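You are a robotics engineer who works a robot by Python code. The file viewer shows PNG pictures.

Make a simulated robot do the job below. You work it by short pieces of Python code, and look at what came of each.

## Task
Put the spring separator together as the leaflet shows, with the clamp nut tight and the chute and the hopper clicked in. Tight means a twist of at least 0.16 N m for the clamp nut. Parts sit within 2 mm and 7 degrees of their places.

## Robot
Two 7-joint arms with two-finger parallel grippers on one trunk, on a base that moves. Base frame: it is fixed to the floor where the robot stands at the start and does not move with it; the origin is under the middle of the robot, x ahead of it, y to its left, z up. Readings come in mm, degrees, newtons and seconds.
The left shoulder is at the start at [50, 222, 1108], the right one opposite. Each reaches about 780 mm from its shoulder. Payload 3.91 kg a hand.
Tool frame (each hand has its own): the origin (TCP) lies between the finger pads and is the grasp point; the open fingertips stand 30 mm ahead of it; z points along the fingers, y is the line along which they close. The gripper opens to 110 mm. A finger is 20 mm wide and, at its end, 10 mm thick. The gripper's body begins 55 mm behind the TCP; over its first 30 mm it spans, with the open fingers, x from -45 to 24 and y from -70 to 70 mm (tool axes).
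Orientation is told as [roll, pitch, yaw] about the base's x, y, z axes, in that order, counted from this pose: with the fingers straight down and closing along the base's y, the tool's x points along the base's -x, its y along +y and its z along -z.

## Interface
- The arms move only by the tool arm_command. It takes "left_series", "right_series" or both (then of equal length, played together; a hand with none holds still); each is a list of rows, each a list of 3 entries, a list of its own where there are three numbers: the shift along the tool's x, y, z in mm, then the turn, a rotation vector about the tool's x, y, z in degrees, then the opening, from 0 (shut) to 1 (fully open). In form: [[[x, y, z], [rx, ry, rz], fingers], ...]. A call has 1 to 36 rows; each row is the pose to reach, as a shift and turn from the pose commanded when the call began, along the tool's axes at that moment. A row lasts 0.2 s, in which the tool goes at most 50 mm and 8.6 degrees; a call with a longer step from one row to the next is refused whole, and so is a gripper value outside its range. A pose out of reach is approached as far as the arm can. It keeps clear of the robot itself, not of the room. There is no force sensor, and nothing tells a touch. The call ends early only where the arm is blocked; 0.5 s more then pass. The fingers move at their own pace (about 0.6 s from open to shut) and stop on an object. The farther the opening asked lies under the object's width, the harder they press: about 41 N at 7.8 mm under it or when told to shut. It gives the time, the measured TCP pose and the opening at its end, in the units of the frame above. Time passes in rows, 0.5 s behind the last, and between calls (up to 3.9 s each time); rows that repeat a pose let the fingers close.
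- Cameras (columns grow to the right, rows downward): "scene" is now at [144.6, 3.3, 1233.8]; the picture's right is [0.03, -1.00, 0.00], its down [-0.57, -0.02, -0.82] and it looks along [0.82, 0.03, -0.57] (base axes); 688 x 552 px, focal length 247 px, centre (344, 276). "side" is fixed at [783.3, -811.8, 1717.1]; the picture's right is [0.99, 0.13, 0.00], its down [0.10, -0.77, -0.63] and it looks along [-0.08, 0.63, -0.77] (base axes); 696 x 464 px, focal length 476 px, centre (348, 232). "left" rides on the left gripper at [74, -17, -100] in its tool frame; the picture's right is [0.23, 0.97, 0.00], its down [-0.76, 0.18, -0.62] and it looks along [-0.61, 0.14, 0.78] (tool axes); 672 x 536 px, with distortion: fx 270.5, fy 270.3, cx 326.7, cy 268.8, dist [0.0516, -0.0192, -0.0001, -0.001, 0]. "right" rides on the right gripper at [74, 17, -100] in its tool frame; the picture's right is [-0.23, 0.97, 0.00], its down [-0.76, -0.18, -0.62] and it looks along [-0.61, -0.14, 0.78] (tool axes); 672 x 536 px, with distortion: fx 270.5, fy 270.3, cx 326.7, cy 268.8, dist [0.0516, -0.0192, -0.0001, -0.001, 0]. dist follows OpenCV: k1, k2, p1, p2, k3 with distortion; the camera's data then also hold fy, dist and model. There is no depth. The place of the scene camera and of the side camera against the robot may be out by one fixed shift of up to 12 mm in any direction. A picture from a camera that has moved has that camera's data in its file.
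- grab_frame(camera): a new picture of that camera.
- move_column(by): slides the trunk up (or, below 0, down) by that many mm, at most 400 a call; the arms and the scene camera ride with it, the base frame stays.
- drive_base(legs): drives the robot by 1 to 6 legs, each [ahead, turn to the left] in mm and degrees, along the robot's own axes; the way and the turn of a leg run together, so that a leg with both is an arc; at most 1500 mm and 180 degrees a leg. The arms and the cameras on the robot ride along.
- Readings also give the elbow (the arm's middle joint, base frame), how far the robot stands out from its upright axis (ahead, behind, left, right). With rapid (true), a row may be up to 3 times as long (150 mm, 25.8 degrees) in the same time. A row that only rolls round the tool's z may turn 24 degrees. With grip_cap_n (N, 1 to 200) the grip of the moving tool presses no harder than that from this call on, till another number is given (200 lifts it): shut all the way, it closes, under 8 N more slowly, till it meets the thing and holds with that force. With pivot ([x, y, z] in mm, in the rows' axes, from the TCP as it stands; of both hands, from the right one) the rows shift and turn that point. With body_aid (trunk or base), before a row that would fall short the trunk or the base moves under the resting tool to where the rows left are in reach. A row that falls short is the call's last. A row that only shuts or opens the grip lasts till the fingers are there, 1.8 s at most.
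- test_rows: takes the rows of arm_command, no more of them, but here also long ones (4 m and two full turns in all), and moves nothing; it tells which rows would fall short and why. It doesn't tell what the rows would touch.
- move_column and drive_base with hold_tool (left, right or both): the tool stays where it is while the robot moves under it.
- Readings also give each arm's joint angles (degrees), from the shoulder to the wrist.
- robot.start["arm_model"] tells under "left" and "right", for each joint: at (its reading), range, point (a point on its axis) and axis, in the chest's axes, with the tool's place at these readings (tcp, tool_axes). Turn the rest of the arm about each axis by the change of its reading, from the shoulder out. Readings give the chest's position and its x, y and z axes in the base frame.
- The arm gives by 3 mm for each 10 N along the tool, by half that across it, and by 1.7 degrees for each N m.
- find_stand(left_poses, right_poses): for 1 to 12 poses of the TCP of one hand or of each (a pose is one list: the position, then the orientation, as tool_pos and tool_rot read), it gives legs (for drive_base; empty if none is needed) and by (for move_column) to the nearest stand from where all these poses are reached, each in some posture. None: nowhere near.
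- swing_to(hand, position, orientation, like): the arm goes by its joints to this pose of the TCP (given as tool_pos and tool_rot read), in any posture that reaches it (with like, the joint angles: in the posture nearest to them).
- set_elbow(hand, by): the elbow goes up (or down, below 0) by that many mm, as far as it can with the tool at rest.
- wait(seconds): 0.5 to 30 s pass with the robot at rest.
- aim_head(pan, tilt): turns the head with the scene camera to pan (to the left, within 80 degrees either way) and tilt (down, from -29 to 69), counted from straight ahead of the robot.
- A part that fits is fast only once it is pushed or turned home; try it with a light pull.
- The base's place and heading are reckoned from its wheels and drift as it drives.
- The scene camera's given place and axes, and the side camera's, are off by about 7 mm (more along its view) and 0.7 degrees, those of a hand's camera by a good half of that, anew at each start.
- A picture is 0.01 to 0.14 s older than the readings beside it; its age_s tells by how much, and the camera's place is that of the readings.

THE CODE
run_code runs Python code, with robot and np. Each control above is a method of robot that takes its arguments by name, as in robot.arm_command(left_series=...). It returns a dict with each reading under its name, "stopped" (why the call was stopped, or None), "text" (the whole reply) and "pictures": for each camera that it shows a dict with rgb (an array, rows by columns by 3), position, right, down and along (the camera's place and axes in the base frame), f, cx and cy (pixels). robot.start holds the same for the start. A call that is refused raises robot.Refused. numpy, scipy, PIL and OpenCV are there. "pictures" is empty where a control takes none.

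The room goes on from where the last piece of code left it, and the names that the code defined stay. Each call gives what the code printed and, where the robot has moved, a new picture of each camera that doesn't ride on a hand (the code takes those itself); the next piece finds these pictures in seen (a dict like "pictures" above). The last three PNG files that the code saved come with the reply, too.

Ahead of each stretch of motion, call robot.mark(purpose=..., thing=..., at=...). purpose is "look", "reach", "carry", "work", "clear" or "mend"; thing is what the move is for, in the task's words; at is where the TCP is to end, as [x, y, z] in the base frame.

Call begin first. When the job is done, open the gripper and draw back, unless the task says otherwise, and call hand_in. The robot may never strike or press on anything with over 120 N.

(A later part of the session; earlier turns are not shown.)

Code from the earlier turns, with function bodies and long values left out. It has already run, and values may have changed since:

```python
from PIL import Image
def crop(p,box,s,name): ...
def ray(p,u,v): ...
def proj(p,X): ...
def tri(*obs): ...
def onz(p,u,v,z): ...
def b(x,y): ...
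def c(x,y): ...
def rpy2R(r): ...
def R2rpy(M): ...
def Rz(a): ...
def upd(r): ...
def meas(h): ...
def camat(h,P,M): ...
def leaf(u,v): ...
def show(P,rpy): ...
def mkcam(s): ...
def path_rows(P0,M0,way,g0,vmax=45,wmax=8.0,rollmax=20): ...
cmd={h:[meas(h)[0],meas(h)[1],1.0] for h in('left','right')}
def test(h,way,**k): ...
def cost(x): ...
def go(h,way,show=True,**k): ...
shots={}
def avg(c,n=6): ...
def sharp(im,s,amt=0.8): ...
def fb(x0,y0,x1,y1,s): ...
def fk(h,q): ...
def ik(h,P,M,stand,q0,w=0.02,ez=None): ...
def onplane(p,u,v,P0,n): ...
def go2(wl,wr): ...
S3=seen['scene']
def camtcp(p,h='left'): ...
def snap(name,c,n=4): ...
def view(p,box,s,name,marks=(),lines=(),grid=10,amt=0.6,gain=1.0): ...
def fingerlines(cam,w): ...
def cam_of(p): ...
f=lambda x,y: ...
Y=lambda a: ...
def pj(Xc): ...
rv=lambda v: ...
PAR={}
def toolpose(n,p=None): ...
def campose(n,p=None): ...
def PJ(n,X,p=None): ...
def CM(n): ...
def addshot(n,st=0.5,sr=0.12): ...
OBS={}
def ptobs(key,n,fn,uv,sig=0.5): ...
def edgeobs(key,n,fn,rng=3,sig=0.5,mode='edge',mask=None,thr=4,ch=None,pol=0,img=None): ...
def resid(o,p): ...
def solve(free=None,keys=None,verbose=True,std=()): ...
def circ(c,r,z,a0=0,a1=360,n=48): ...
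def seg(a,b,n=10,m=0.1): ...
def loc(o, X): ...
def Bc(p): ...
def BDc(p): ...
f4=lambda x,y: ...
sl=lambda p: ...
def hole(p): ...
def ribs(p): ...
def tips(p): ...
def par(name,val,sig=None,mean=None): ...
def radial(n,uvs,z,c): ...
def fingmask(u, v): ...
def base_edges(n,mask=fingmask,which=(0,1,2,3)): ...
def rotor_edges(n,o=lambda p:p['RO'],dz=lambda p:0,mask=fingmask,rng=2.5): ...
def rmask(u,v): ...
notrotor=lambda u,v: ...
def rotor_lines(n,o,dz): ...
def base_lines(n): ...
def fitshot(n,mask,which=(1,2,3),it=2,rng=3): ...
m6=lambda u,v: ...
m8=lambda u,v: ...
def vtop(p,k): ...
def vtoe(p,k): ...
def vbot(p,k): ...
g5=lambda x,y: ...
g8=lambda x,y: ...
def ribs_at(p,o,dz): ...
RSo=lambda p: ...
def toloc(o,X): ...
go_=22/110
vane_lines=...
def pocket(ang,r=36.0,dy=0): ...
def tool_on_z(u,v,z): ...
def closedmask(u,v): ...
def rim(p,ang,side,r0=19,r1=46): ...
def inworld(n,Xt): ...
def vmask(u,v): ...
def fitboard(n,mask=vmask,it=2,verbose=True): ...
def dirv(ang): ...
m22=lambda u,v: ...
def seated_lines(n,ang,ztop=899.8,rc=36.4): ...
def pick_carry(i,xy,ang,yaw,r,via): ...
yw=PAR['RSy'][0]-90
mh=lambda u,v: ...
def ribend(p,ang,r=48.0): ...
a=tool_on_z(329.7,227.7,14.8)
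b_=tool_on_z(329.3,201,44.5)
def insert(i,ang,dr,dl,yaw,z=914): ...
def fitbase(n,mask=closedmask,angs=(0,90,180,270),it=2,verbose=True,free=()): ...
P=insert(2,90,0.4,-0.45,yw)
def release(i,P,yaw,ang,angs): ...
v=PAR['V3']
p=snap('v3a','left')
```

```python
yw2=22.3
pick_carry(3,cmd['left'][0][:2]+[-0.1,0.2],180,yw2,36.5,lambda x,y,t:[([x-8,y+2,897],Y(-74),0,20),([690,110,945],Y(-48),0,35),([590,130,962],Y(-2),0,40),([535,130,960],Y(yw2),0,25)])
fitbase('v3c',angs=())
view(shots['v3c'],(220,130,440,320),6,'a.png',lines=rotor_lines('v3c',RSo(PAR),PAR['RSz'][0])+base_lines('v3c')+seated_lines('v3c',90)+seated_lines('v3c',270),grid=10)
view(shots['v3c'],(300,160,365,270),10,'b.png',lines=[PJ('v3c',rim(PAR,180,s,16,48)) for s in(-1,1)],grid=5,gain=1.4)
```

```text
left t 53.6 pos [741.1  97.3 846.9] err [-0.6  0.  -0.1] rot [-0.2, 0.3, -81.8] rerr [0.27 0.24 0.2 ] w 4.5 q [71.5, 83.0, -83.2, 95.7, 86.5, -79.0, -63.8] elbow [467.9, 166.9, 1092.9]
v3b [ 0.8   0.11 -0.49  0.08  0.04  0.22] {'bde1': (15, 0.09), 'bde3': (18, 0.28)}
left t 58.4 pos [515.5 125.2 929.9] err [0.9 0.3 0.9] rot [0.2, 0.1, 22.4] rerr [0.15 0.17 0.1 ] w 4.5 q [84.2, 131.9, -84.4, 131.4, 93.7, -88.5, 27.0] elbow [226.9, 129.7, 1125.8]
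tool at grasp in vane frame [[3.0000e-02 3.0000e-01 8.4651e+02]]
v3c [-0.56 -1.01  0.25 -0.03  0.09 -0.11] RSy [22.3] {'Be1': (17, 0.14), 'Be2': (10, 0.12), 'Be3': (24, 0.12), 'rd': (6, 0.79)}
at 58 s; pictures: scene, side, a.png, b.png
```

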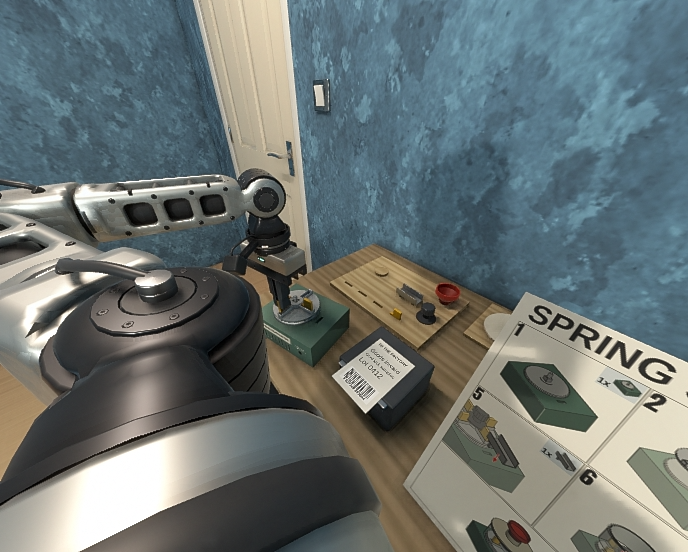

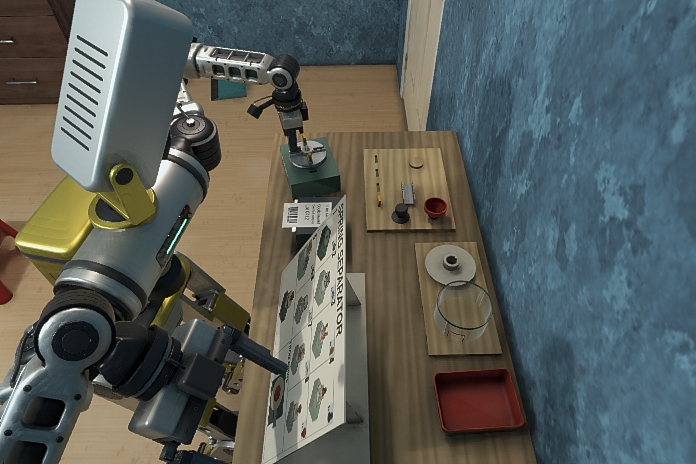

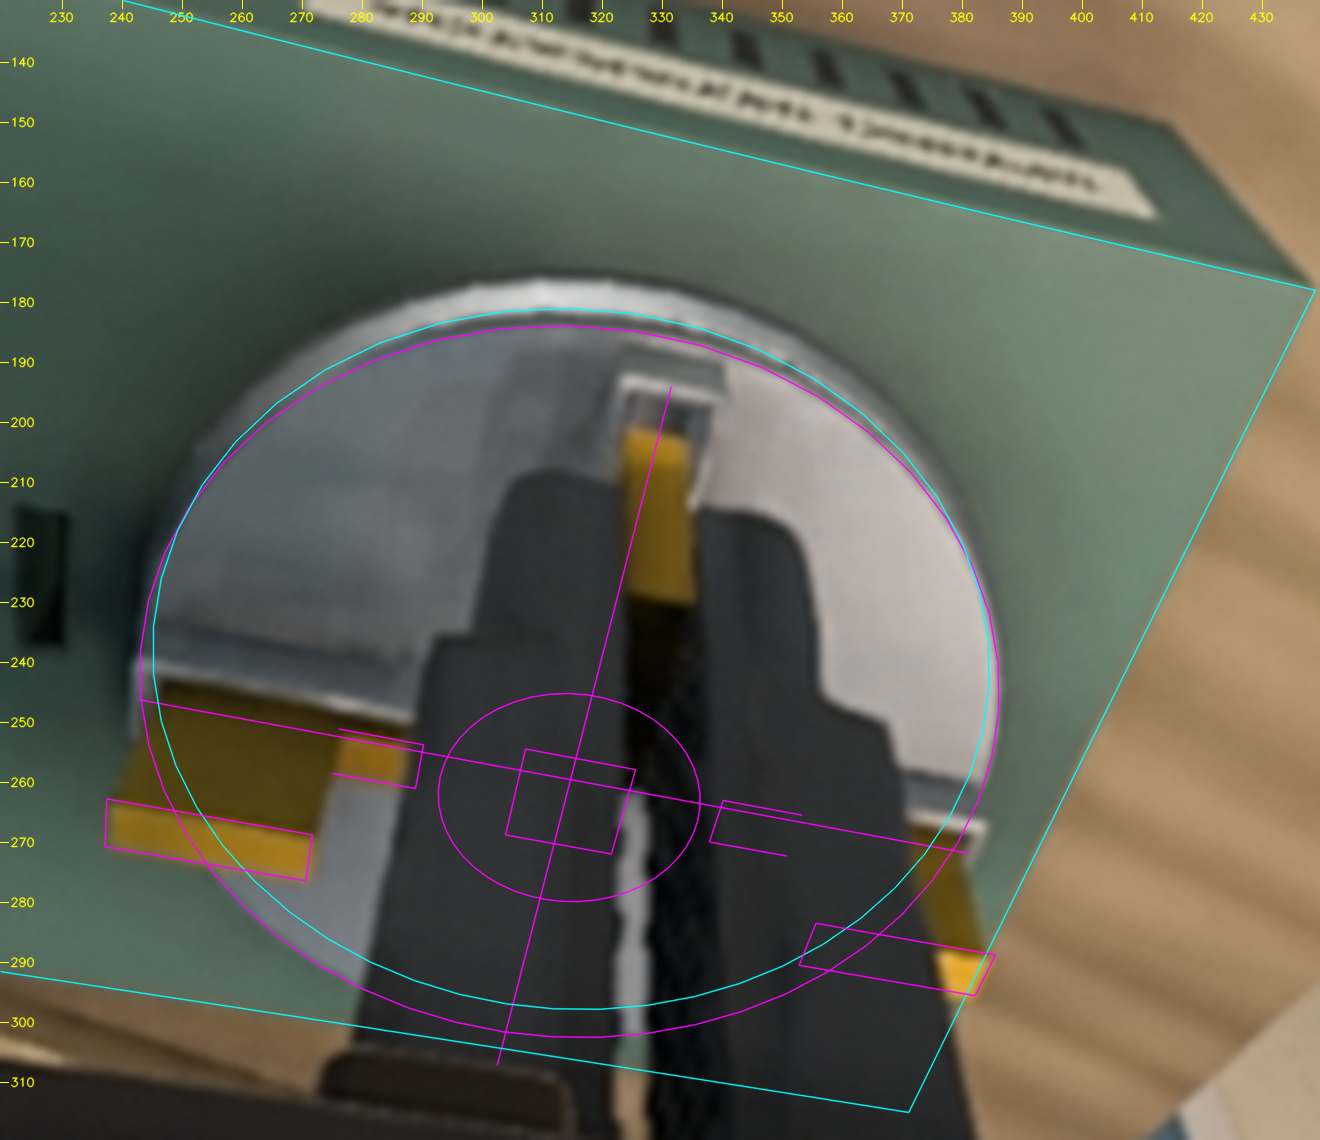

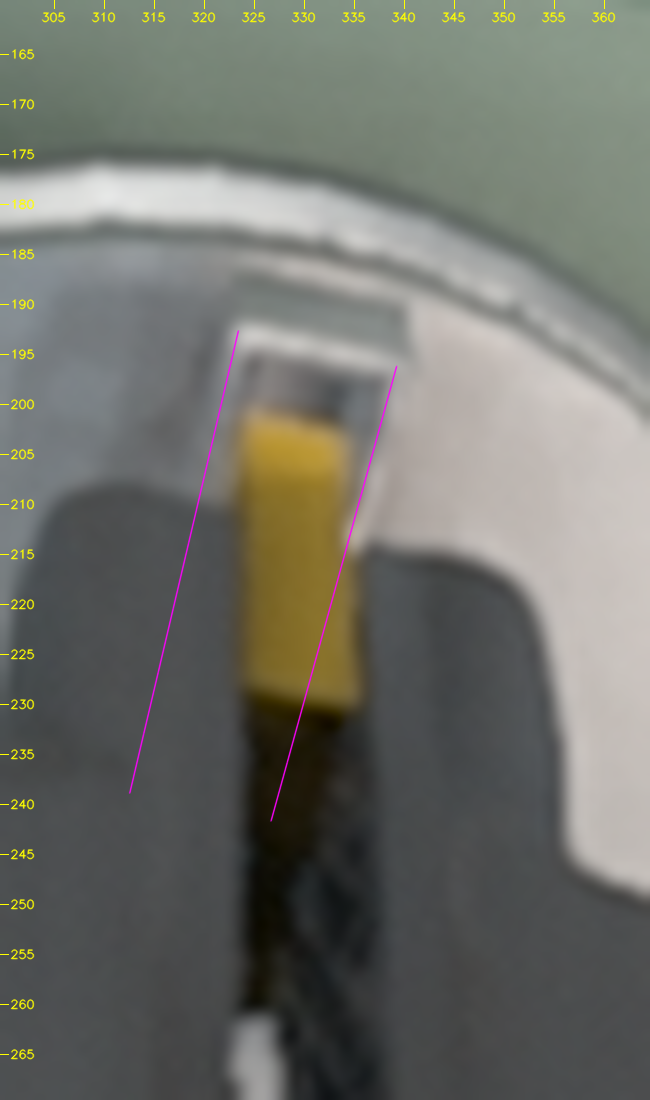

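```python
a=tool_on_z(329.5,229.5,14.2);b_=tool_on_z(329.1,201.9,43.9);print(a,b_)
h=toloc(RSo(PAR)+[0,0,180],inworld('v3c',[a,b_]));print(h)
e=toloc(RSo(PAR)+[0,0,180],onz(CM('v3c'),331.3,194.2,878.4))[0];print('rib end seen',e)
dr=(e[0]-1.9)-h[1,0];dl=e[1]-h[1,1];print(dr,dl)
if abs(dr)<1.6 and abs(dl)<1.6:
    P=insert(3,180,dr,dl*0.8,yw2,z=913.5)
    fitbase('v3d',angs=())
    print(toloc(RSo(PAR)+[0,0,180],inworld('v3d',[a,b_])))
    view(shots['v3d'],(290,170,375,270),10,'b.png',lines=[PJ('v3d',rim(PAR,180,s,16,48)) for s in(-1,1)],grid=5,gain=1.4)
```

```text
[ 8.5 -0.3 14.2] [ 8.8 -0.3 43.9]
[[ 45.93   1.   915.06]
 [ 46.28   1.   885.37]]
rib end seen [4.812e+01 3.000e-02 8.784e+02]
-0.060000000000002274 -0.97
left t 59.8 pos [514.6 125.1 915.7] err [ 0.2 -0.6  2.2] rot [0.2, 0.1, 22.4] rerr [0.15 0.17 0.1 ] w 4.5 q [85.5, 131.8, -88.7, 131.4, 90.8, -86.6, 26.9] elbow [227.0, 126.4, 1122.8]
v3d [-0.83 -0.8   1.46 -0.08 -0.05 -0.04] RSy [22.3] {'Be1': (17, 0.14), 'Be3': (24, 0.2), 'rd': (5, 0.16)}
[[ 4.6000e+01 -3.0000e-02  9.0076e+02]
 [ 4.6300e+01  1.0000e-02  8.7106e+02]]
at 60 s; pictures: scene, side, b.png
```

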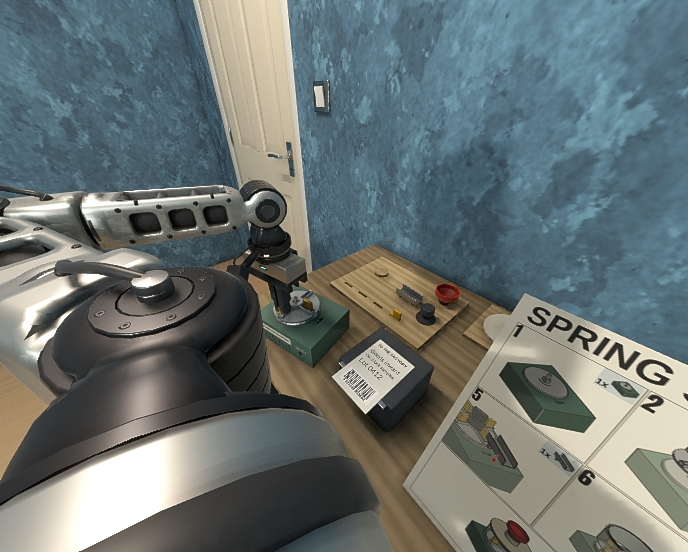

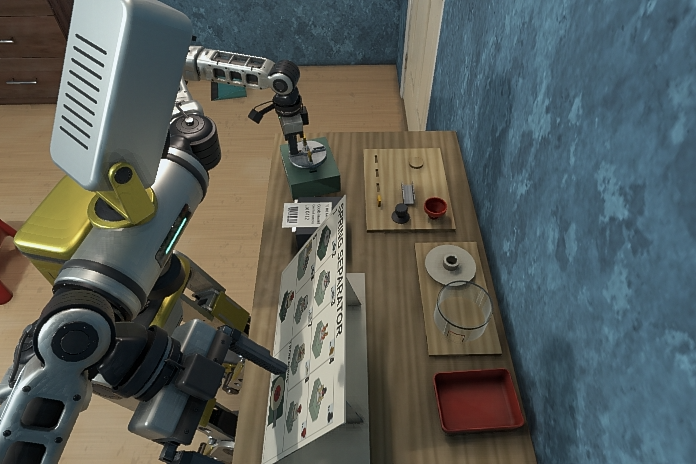

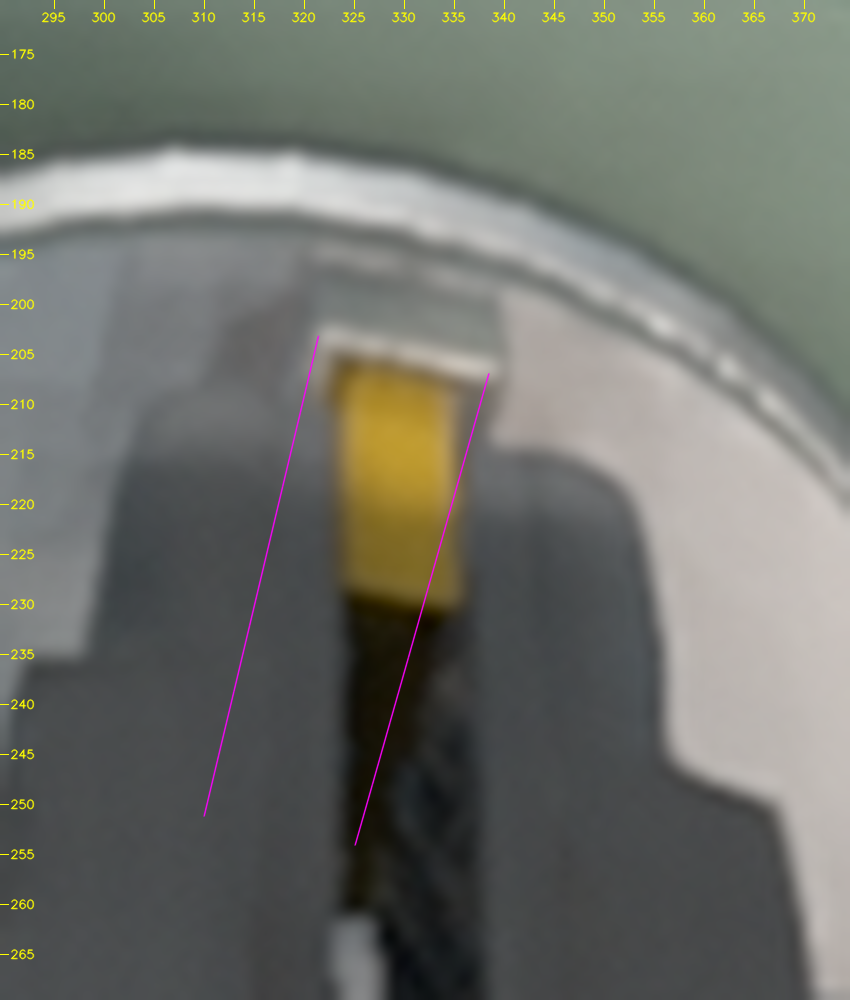

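```python
release(3,P,yw2,(90,180,270),())
print('printer',tri((S3,356,278),(CM('b0'),246,227)),tri((S3,359,304),(CM('b0'),219,143)))
v=PAR['V4']
robot.mark(purpose='reach',thing='vane 4',at=[v[0],v[1],847])
go('left',[([590,105,950],Y(-10),go_),([690,60,935],Y(-55),go_),([742,36,897],Y(-80),go_),([v[0]-0.5,v[1]-0.3,874],Y(-82),go_,14)])
p=snap('v4a','left');fitboard('v4a')
view(p,(260,140,400,280),7,'b.png',lines=vane_lines('v4a','V4'),grid=10)
Image.fromarray(p['rgb']).save('c.png')
```

```text
left t 61.4 pos [513.4 125.4 947.9] err [-1.  -0.3  1.9] rot [0.2, -0.1, 22.4] rerr [ 0.22 -0.02  0.1 ] w 21.9 q [85.1, 132.1, -81.4, 131.3, 95.6, -91.6, 26.9] elbow [226.6, 128.4, 1128.8]
v3e [-0.26 -0.99  0.2  -0.02  0.05 -0.15] RSy [22.3] {'Be1': (13, 0.12), 'Be2': (8, 0.12), 'Be3': (24, 0.17), 'rd': (3, 1.73)}
printer (array([617.3,   2.9, 889.5]), [15.3, 15.3]) (array([538.7,  -6.9, 880.8]), [10.7, 10.7])
left t 65.2 pos [749.9  32.6 874.2] err [-0.4 -0.1  0.2] rot [-0.1, 0.1, -81.9] rerr [0.09 0.11 0.1 ] w 21.9 q [76.3, 78.2, -82.8, 102.8, 85.9, -84.7, -52.3] elbow [493.0, 157.9, 1094.4]
v4a [ 1.29  1.06 -0.31  0.11 -0.06  0.12] {'bde1': (15, 0.46), 'bde2': (8, 0.17), 'bde3': (18, 0.69)}
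at 65 s; pictures: scene, side, a.png, b.png, c.png
```

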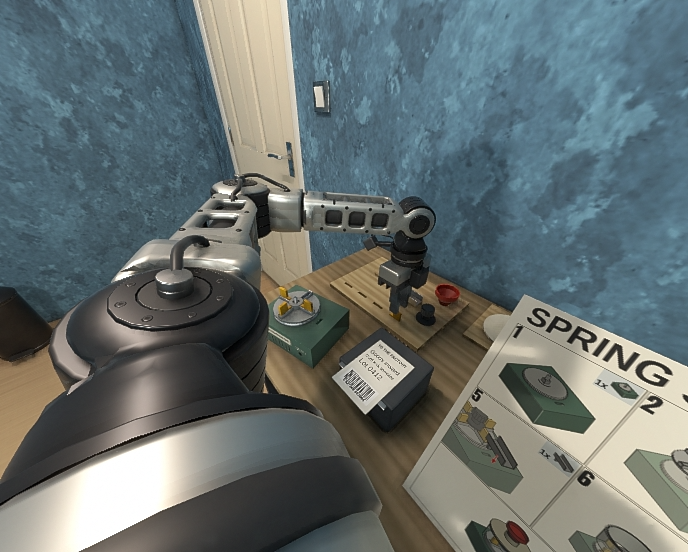

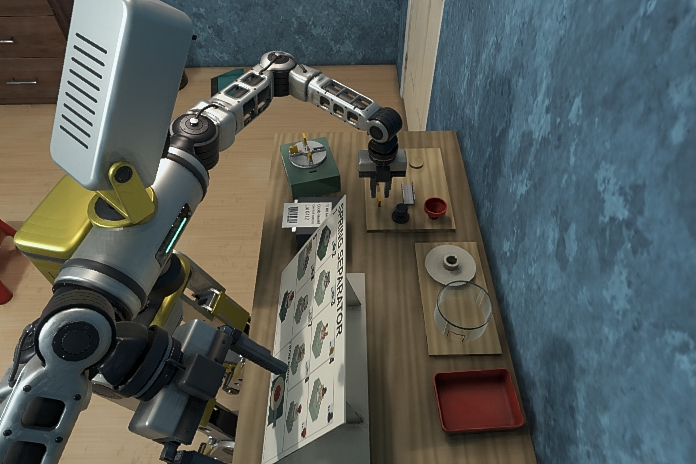

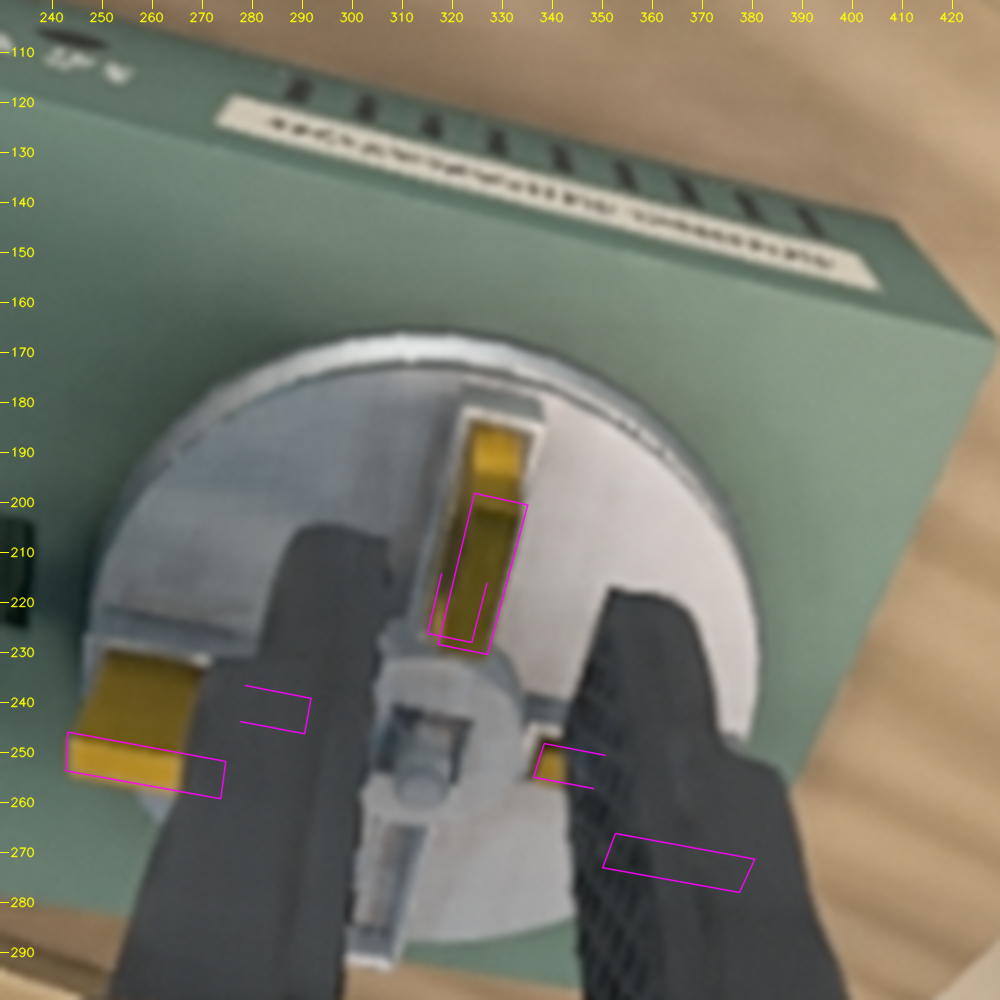

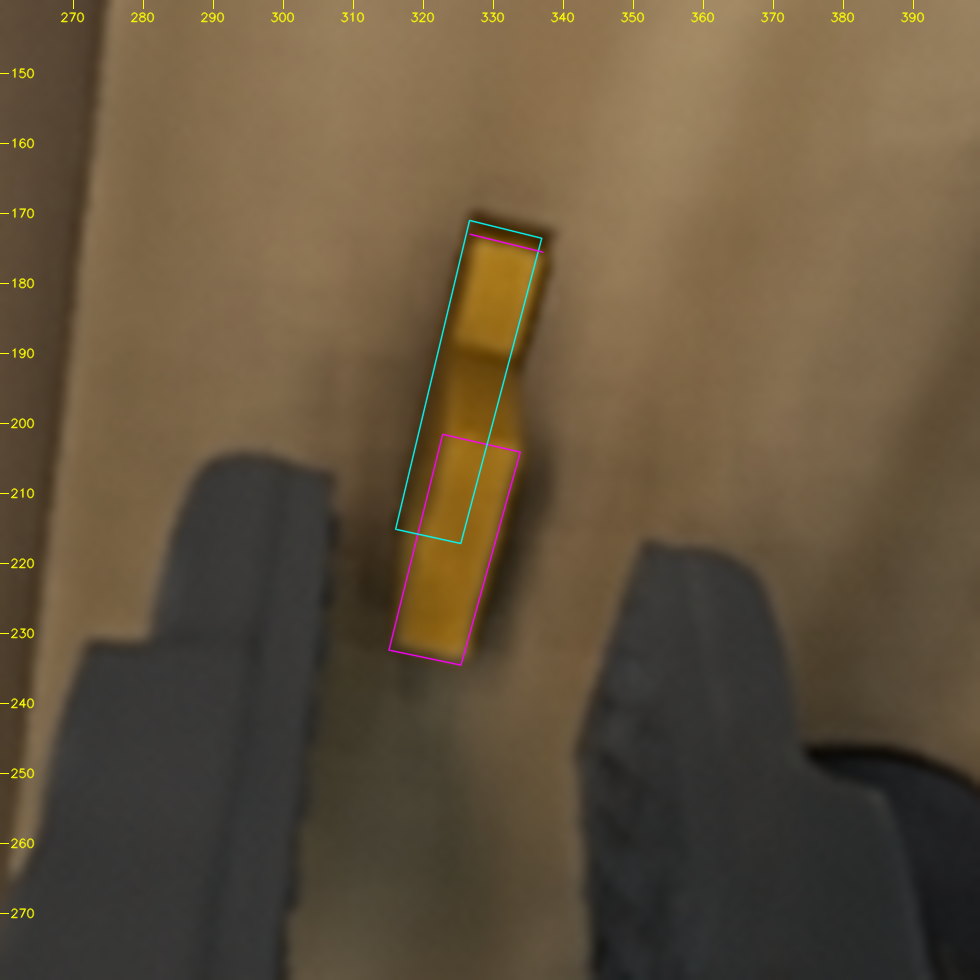

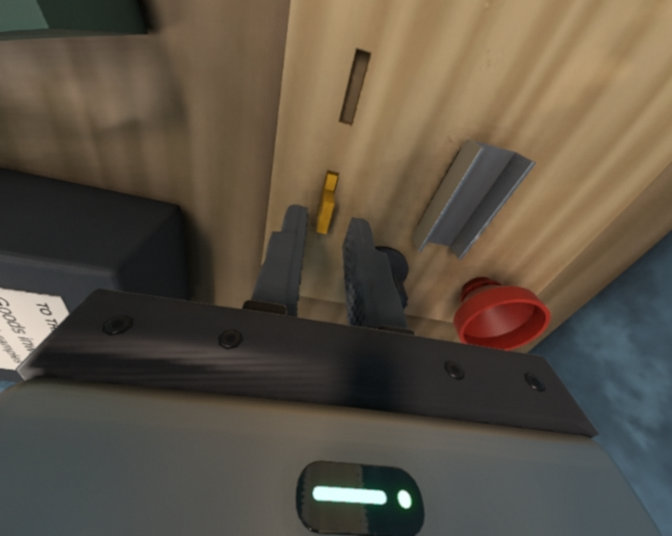

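```python
B_=onz(CM('v4a'),181,206,800);o,d=ray(CM('v4a'),115,268);t_=((B_[:2]-o[:2])@d[:2])/(d[:2]@d[:2]);print('printer corner',B_,o+d*t_)
pick_carry(4,cmd['left'][0][:2]+[-0.4,-0.5],0,yw2,35.5,lambda x,y,t:[([x-8,y+4,897],Y(-74),0,20),([700,72,940],Y(-45),0,35),([630,130,955],Y(0),0,40),([595,149,953],Y(yw2),0,25)])
mk=lambda u,v: closedmask(u,v)
fitbase('v4c',angs=())
view(shots['v4c'],(220,0,460,270),5,'a.png',lines=rotor_lines('v4c',RSo(PAR),PAR['RSz'][0])+base_lines('v4c')+seated_lines('v4c',90)+seated_lines('v4c',270)+seated_lines('v4c',180),grid=10)
view(shots['v4c'],(300,160,365,270),10,'b.png',lines=[PJ('v4c',rim(PAR,0,s,16,48)) for s in(-1,1)],grid=5,gain=1.4)
view(shots['v4b'],(370,120,580,350),5,'c.png',grid=10,gain=1.2)
```

```text
printer corner [663.7  -9.8 800. ] [661.81853628  -8.74349219 869.55351985]
left t 66.9 pos [749.8  31.7 847.7] err [-0.1 -0.5  0.7] rot [-0.1, 0.0, -81.8] rerr [-0.01  0.1   0.2 ] w 4.8 q [73.1, 77.4, -84.2, 101.9, 84.2, -80.4, -52.1] elbow [493.7, 152.9, 1086.5]
v4b [ 1.61  0.22 -0.33 -0.   -0.04  0.15] {'bde1': (13, 0.52), 'bde3': (13, 0.2)}
left t 71.4 pos [581.4 151.2 927.9] err [ 0.1 -1.1 -1.1] rot [0.3, 0.2, 22.2] rerr [ 0.2  0.3 -0.1] w 4.8 q [83.1, 117.6, -83.3, 118.2, 92.9, -89.3, 28.1] elbow [292.9, 162.0, 1124.0]
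tool at grasp in vane frame [[-6.7000e-01 -6.2000e-01  8.4667e+02]]
v4c [-0.57 -0.12 -0.09 -0.   -0.15 -0.27] RSy [22.3] {'Be0': (4, 0.32), 'Be1': (24, 0.4), 'Be2': (14, 0.15), 'Be3': (19, 0.29), 'rh': (24, 0.83), 'rd': (18, 0.69)}
at 71 s; pictures: scene, side, a.png, b.png, c.png
```

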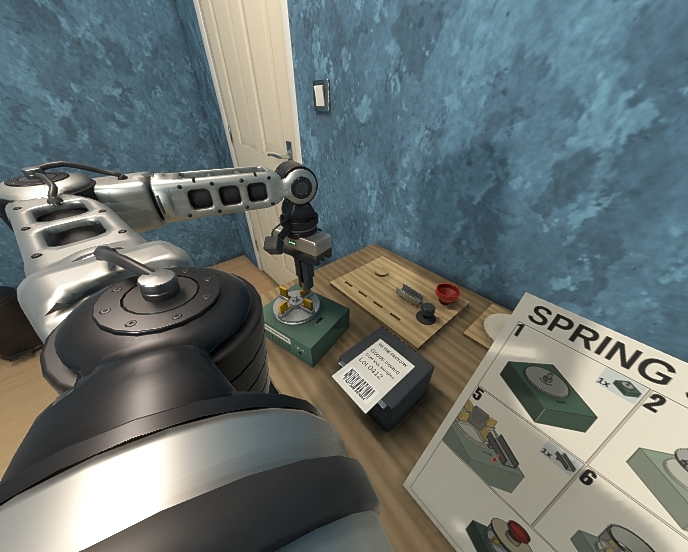

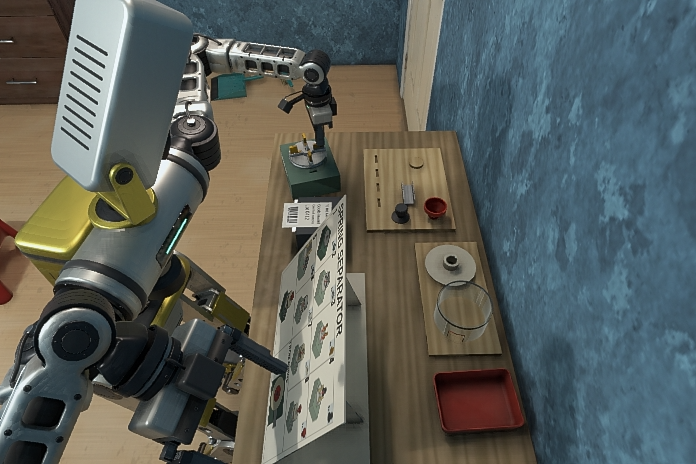

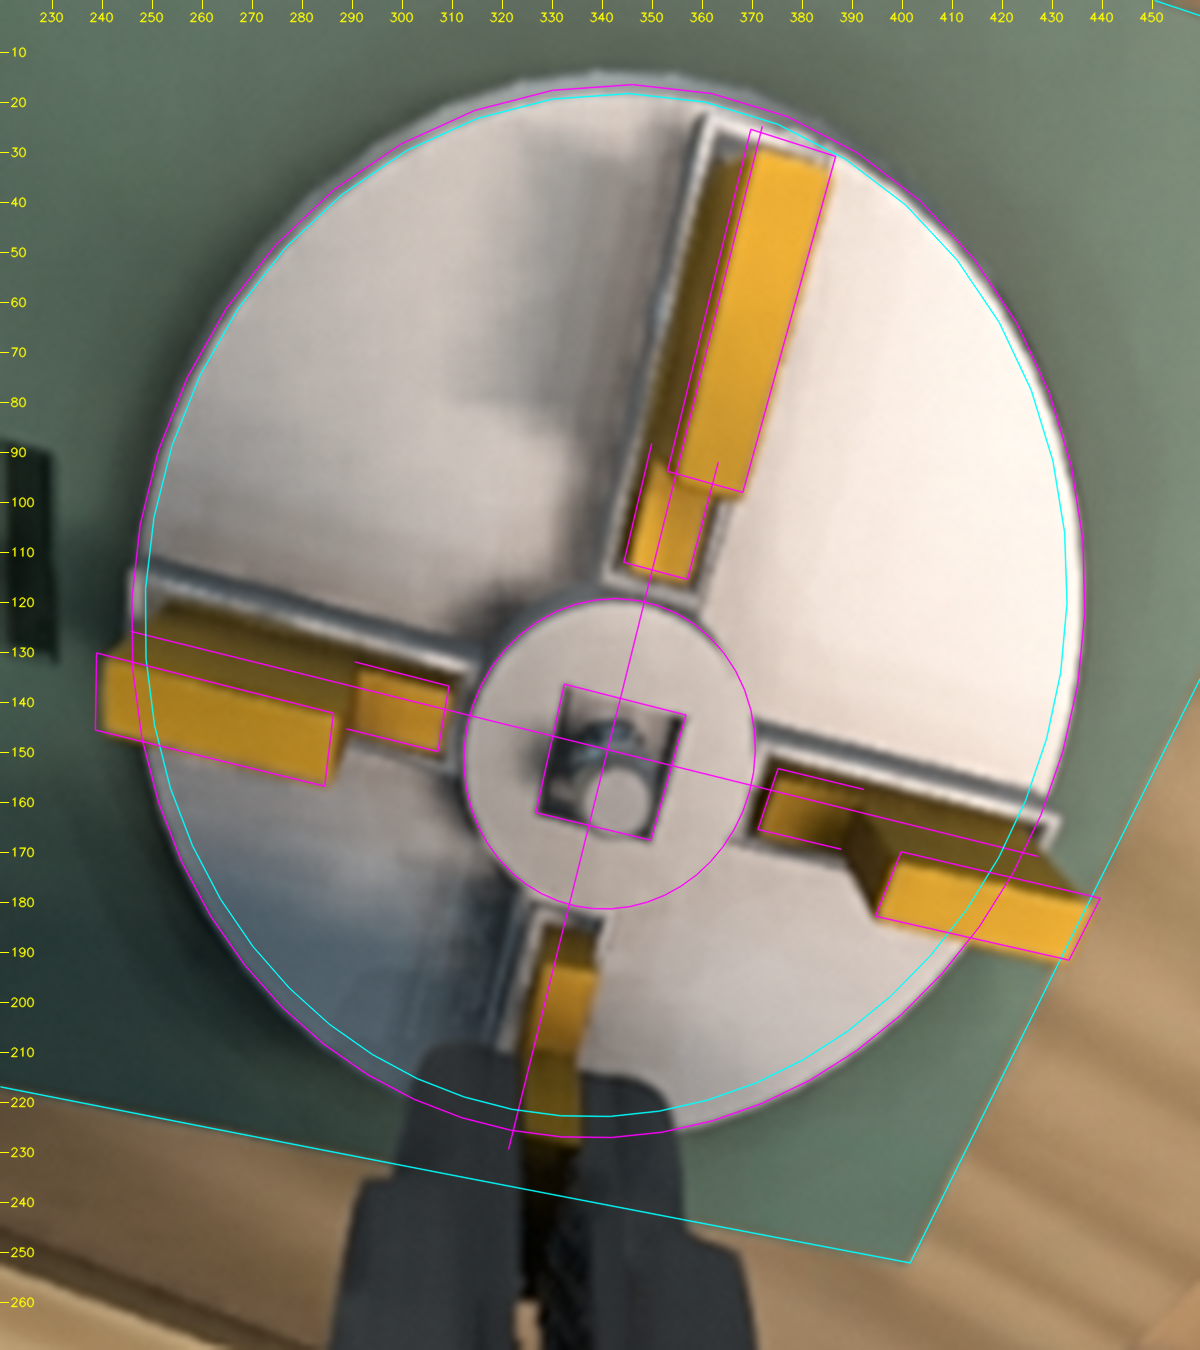

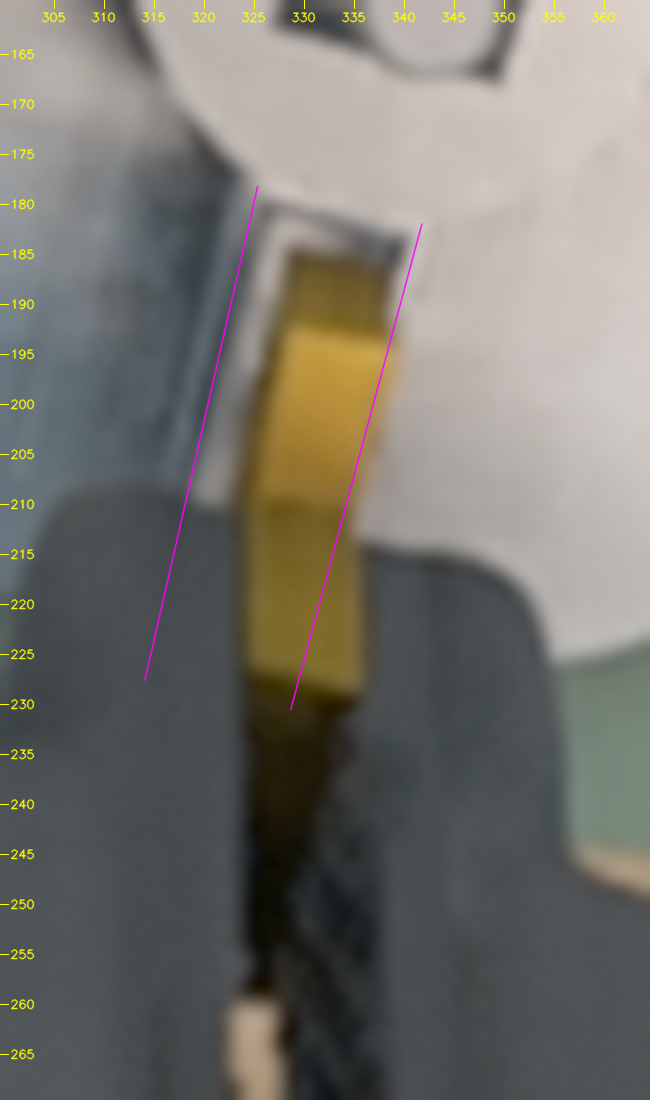

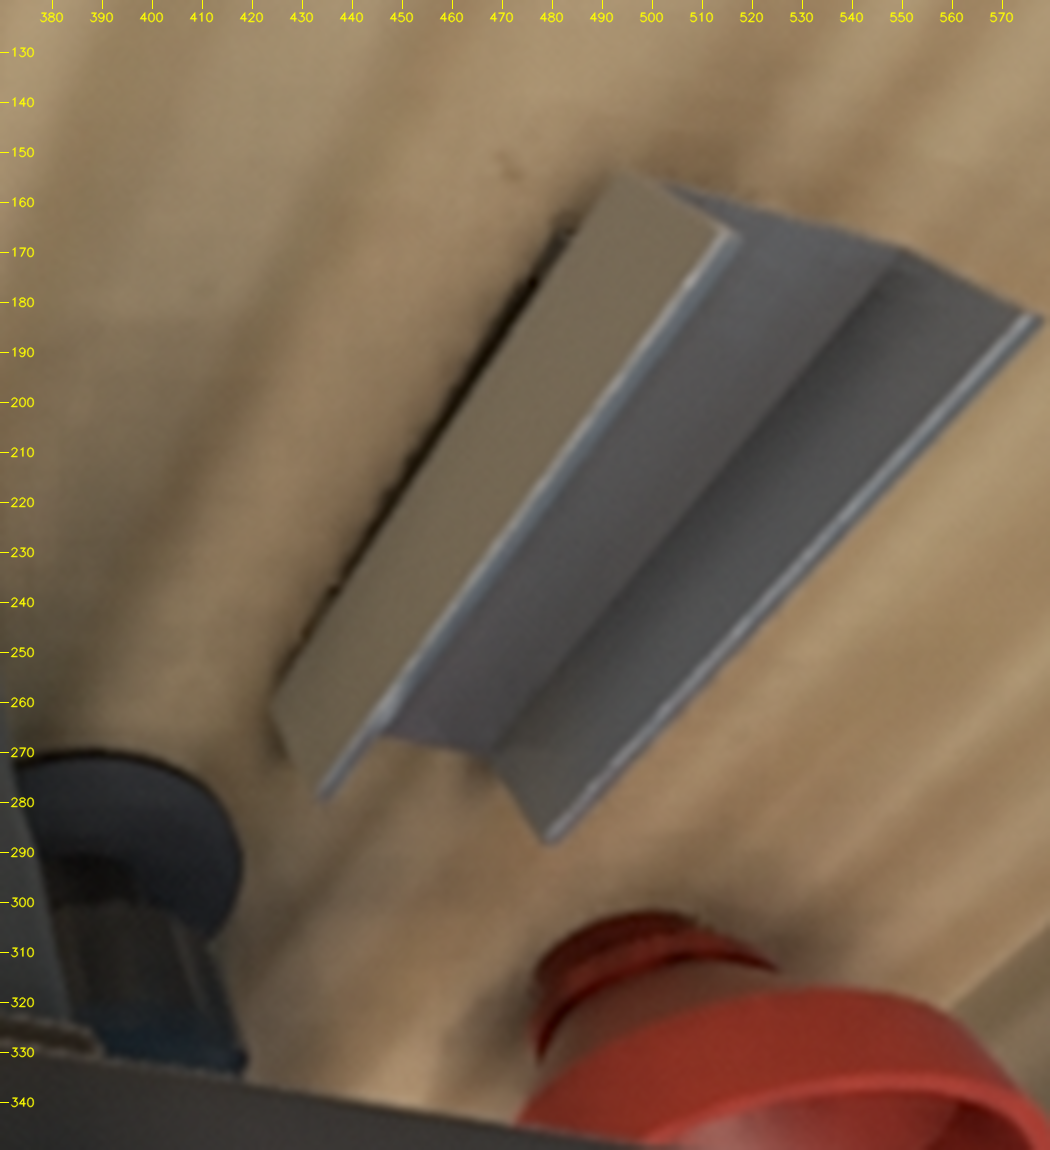

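```python
a=tool_on_z(333.7,192.9,33.0);b_=tool_on_z(329.9,228.2,14.4);print(a,b_)
h=toloc(RSo(PAR),inworld('v4c',[a,b_]));print(h)
print('hub centre seen',toloc(RSo(PAR),onz(CM('v4c'),341.7,151.8,882.7)))
dr=17.1-h[0,0];dl=-h[:,1].mean();print(dr,dl)
if abs(dr)<1.8 and abs(dl)<1.6:
    P=insert(4,0,dr,dl*0.8,yw2,z=913.8)
    fitbase('v4d',angs=())
    print(toloc(RSo(PAR),inworld('v4d',[a,b_])))
    view(shots['v4d'],(290,160,375,270),10,'b.png',lines=[PJ('v4d',rim(PAR,0,s,16,48)) for s in(-1,1)],grid=5,gain=1.4)
```

```text
[18.9 -0.4 33. ] [ 9.1 -0.2 14.4]
[[ 1.6100e+01 -2.4000e-01  8.9586e+02]
 [ 2.5860e+01 -7.0000e-02  9.1449e+02]]
hub centre seen [[-4.100e-01  8.000e-02  8.827e+02]]
1.0 0.155
left t 72.8 pos [581.7 152.5 915.8] err [-0.4 -0.2  2. ] rot [0.3, 0.2, 22.2] rerr [ 0.2  0.3 -0.1] w 4.8 q [82.2, 117.3, -85.6, 118.0, 91.8, -86.5, 28.0] elbow [293.5, 158.8, 1123.8]
v4d [-0.75 -0.54  1.24  0.14 -0.01 -0.03] RSy [22.3] {'Be1': (22, 0.17), 'Be2': (14, 0.15), 'Be3': (18, 0.11), 'rh': (19, 0.62), 'rd': (17, 0.25)}
[[ 1.6740e+01 -4.1000e-01  8.8202e+02]
 [ 2.6510e+01 -2.6000e-01  9.0063e+02]]
at 73 s; pictures: scene, side, b.png
```

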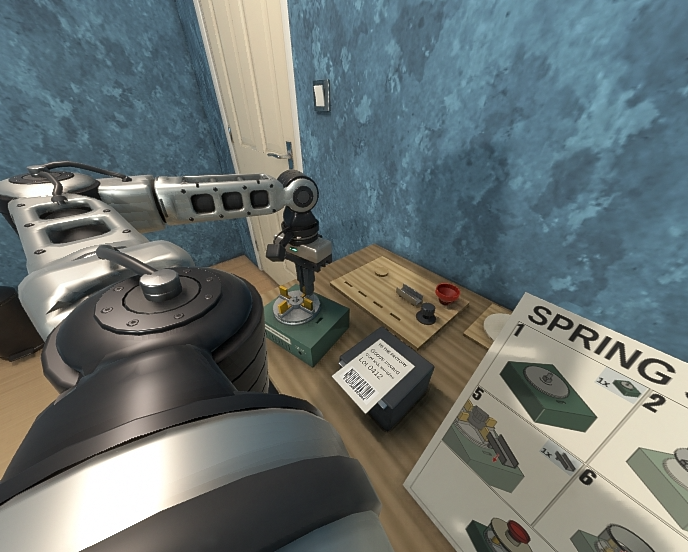

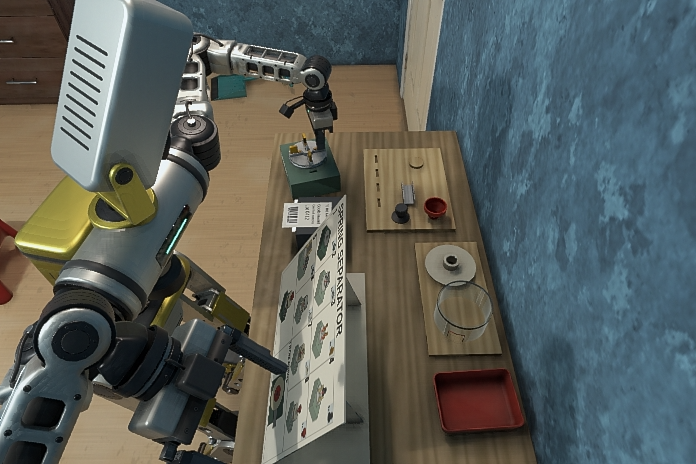

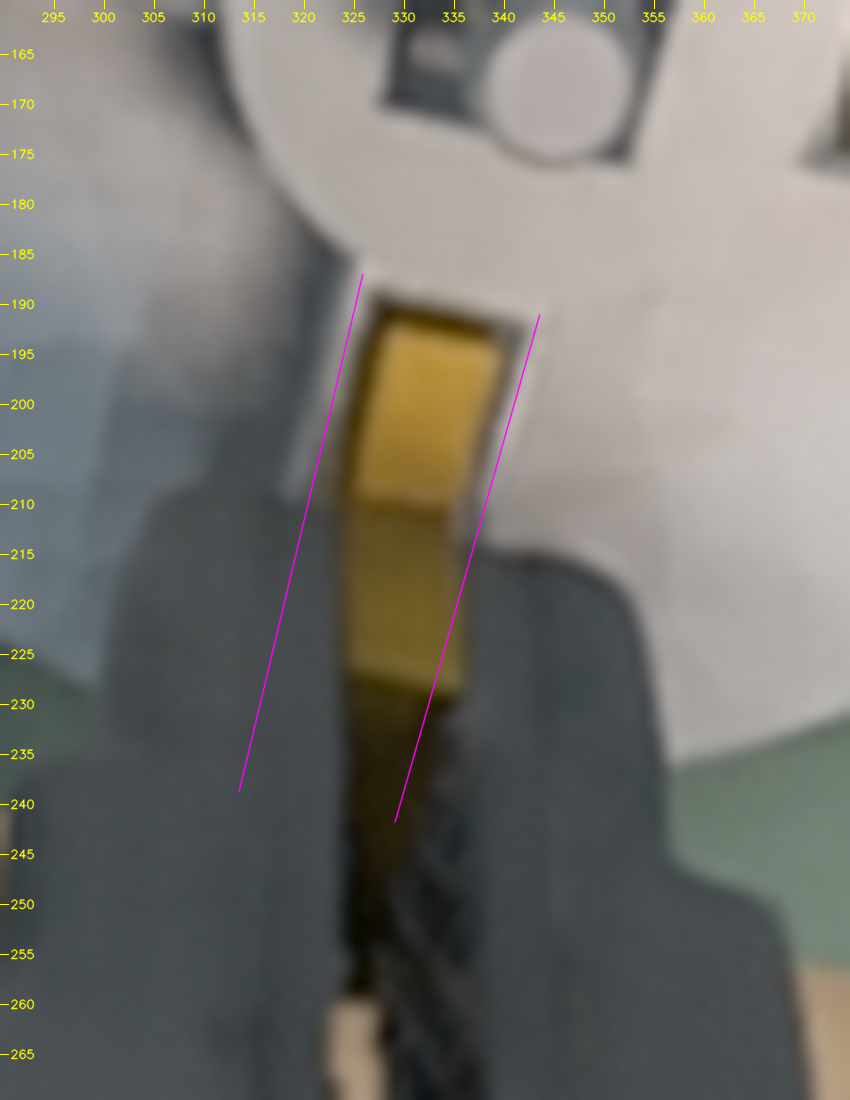

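```python
release(4,P,yw2,(0,90,180,270),())
view(shots['v4e'],(230,0,450,250),5,'a.png',lines=sum([seated_lines('v4e',a) for a in(0,90,180,270)],[]),grid=10,gain=1.1)
print('nut flange',onz(CM('v4b'),388,292,813),tri((CM('b0'),257.7,307),(CM('v4b'),386,293)))
gn=50/110
way1=[([700,60,945],Y(45),gn),([775,-5,925],Y(65),gn)]
way2=[([806,-6,893],Y(85),gn,14)]
r=test('left',way1+way2)
robot.mark(purpose='reach',thing='clamp nut',at=[806,-6,862])
go('left',way1);p=snap('n1','left');addshot('n1',0.7,0.15)
view(p,(130,40,560,345),3.2,'b.png',grid=20,gain=1.3)
```

```text
left t 74.2 pos [580.8 152.1 946.6] err [-1.3 -0.6  0.6] rot [0.2, 0.0, 22.3] rerr [0.19 0.08 0.  ] w 21.8 q [87.0, 117.4, -83.3, 117.9, 93.1, -93.0, 28.0] elbow [294.3, 159.5, 1119.2]
v4e [-0.89 -0.76 -0.36 -0.05 -0.2  -0.23] RSy [22.3] {'Be0': (4, 0.3), 'Be1': (24, 0.52), 'Be2': (10, 0.14), 'Be3': (19, 0.19), 'rh': (18, 0.83), 'rd': (15, 0.77)}
nut flange [ 8.089e+02 -1.000e-01  8.130e+02] (array([812.7,  -6.9, 807.4]), [1.1, 1.1])
11 rows: every row is in reach
left t 76.1 pos [774.6  -4.7 923.9] err [-0.4  0.3 -1.1] rot [0.4, 0.1, 65.3] rerr [0.08 0.4  0.3 ] w 50.0 q [81.5, 70.8, -79.1, 100.7, 87.9, -93.6, 99.9] elbow [524.3, 139.0, 1098.0]
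at 76 s; pictures: scene, side, a.png, b.png
```

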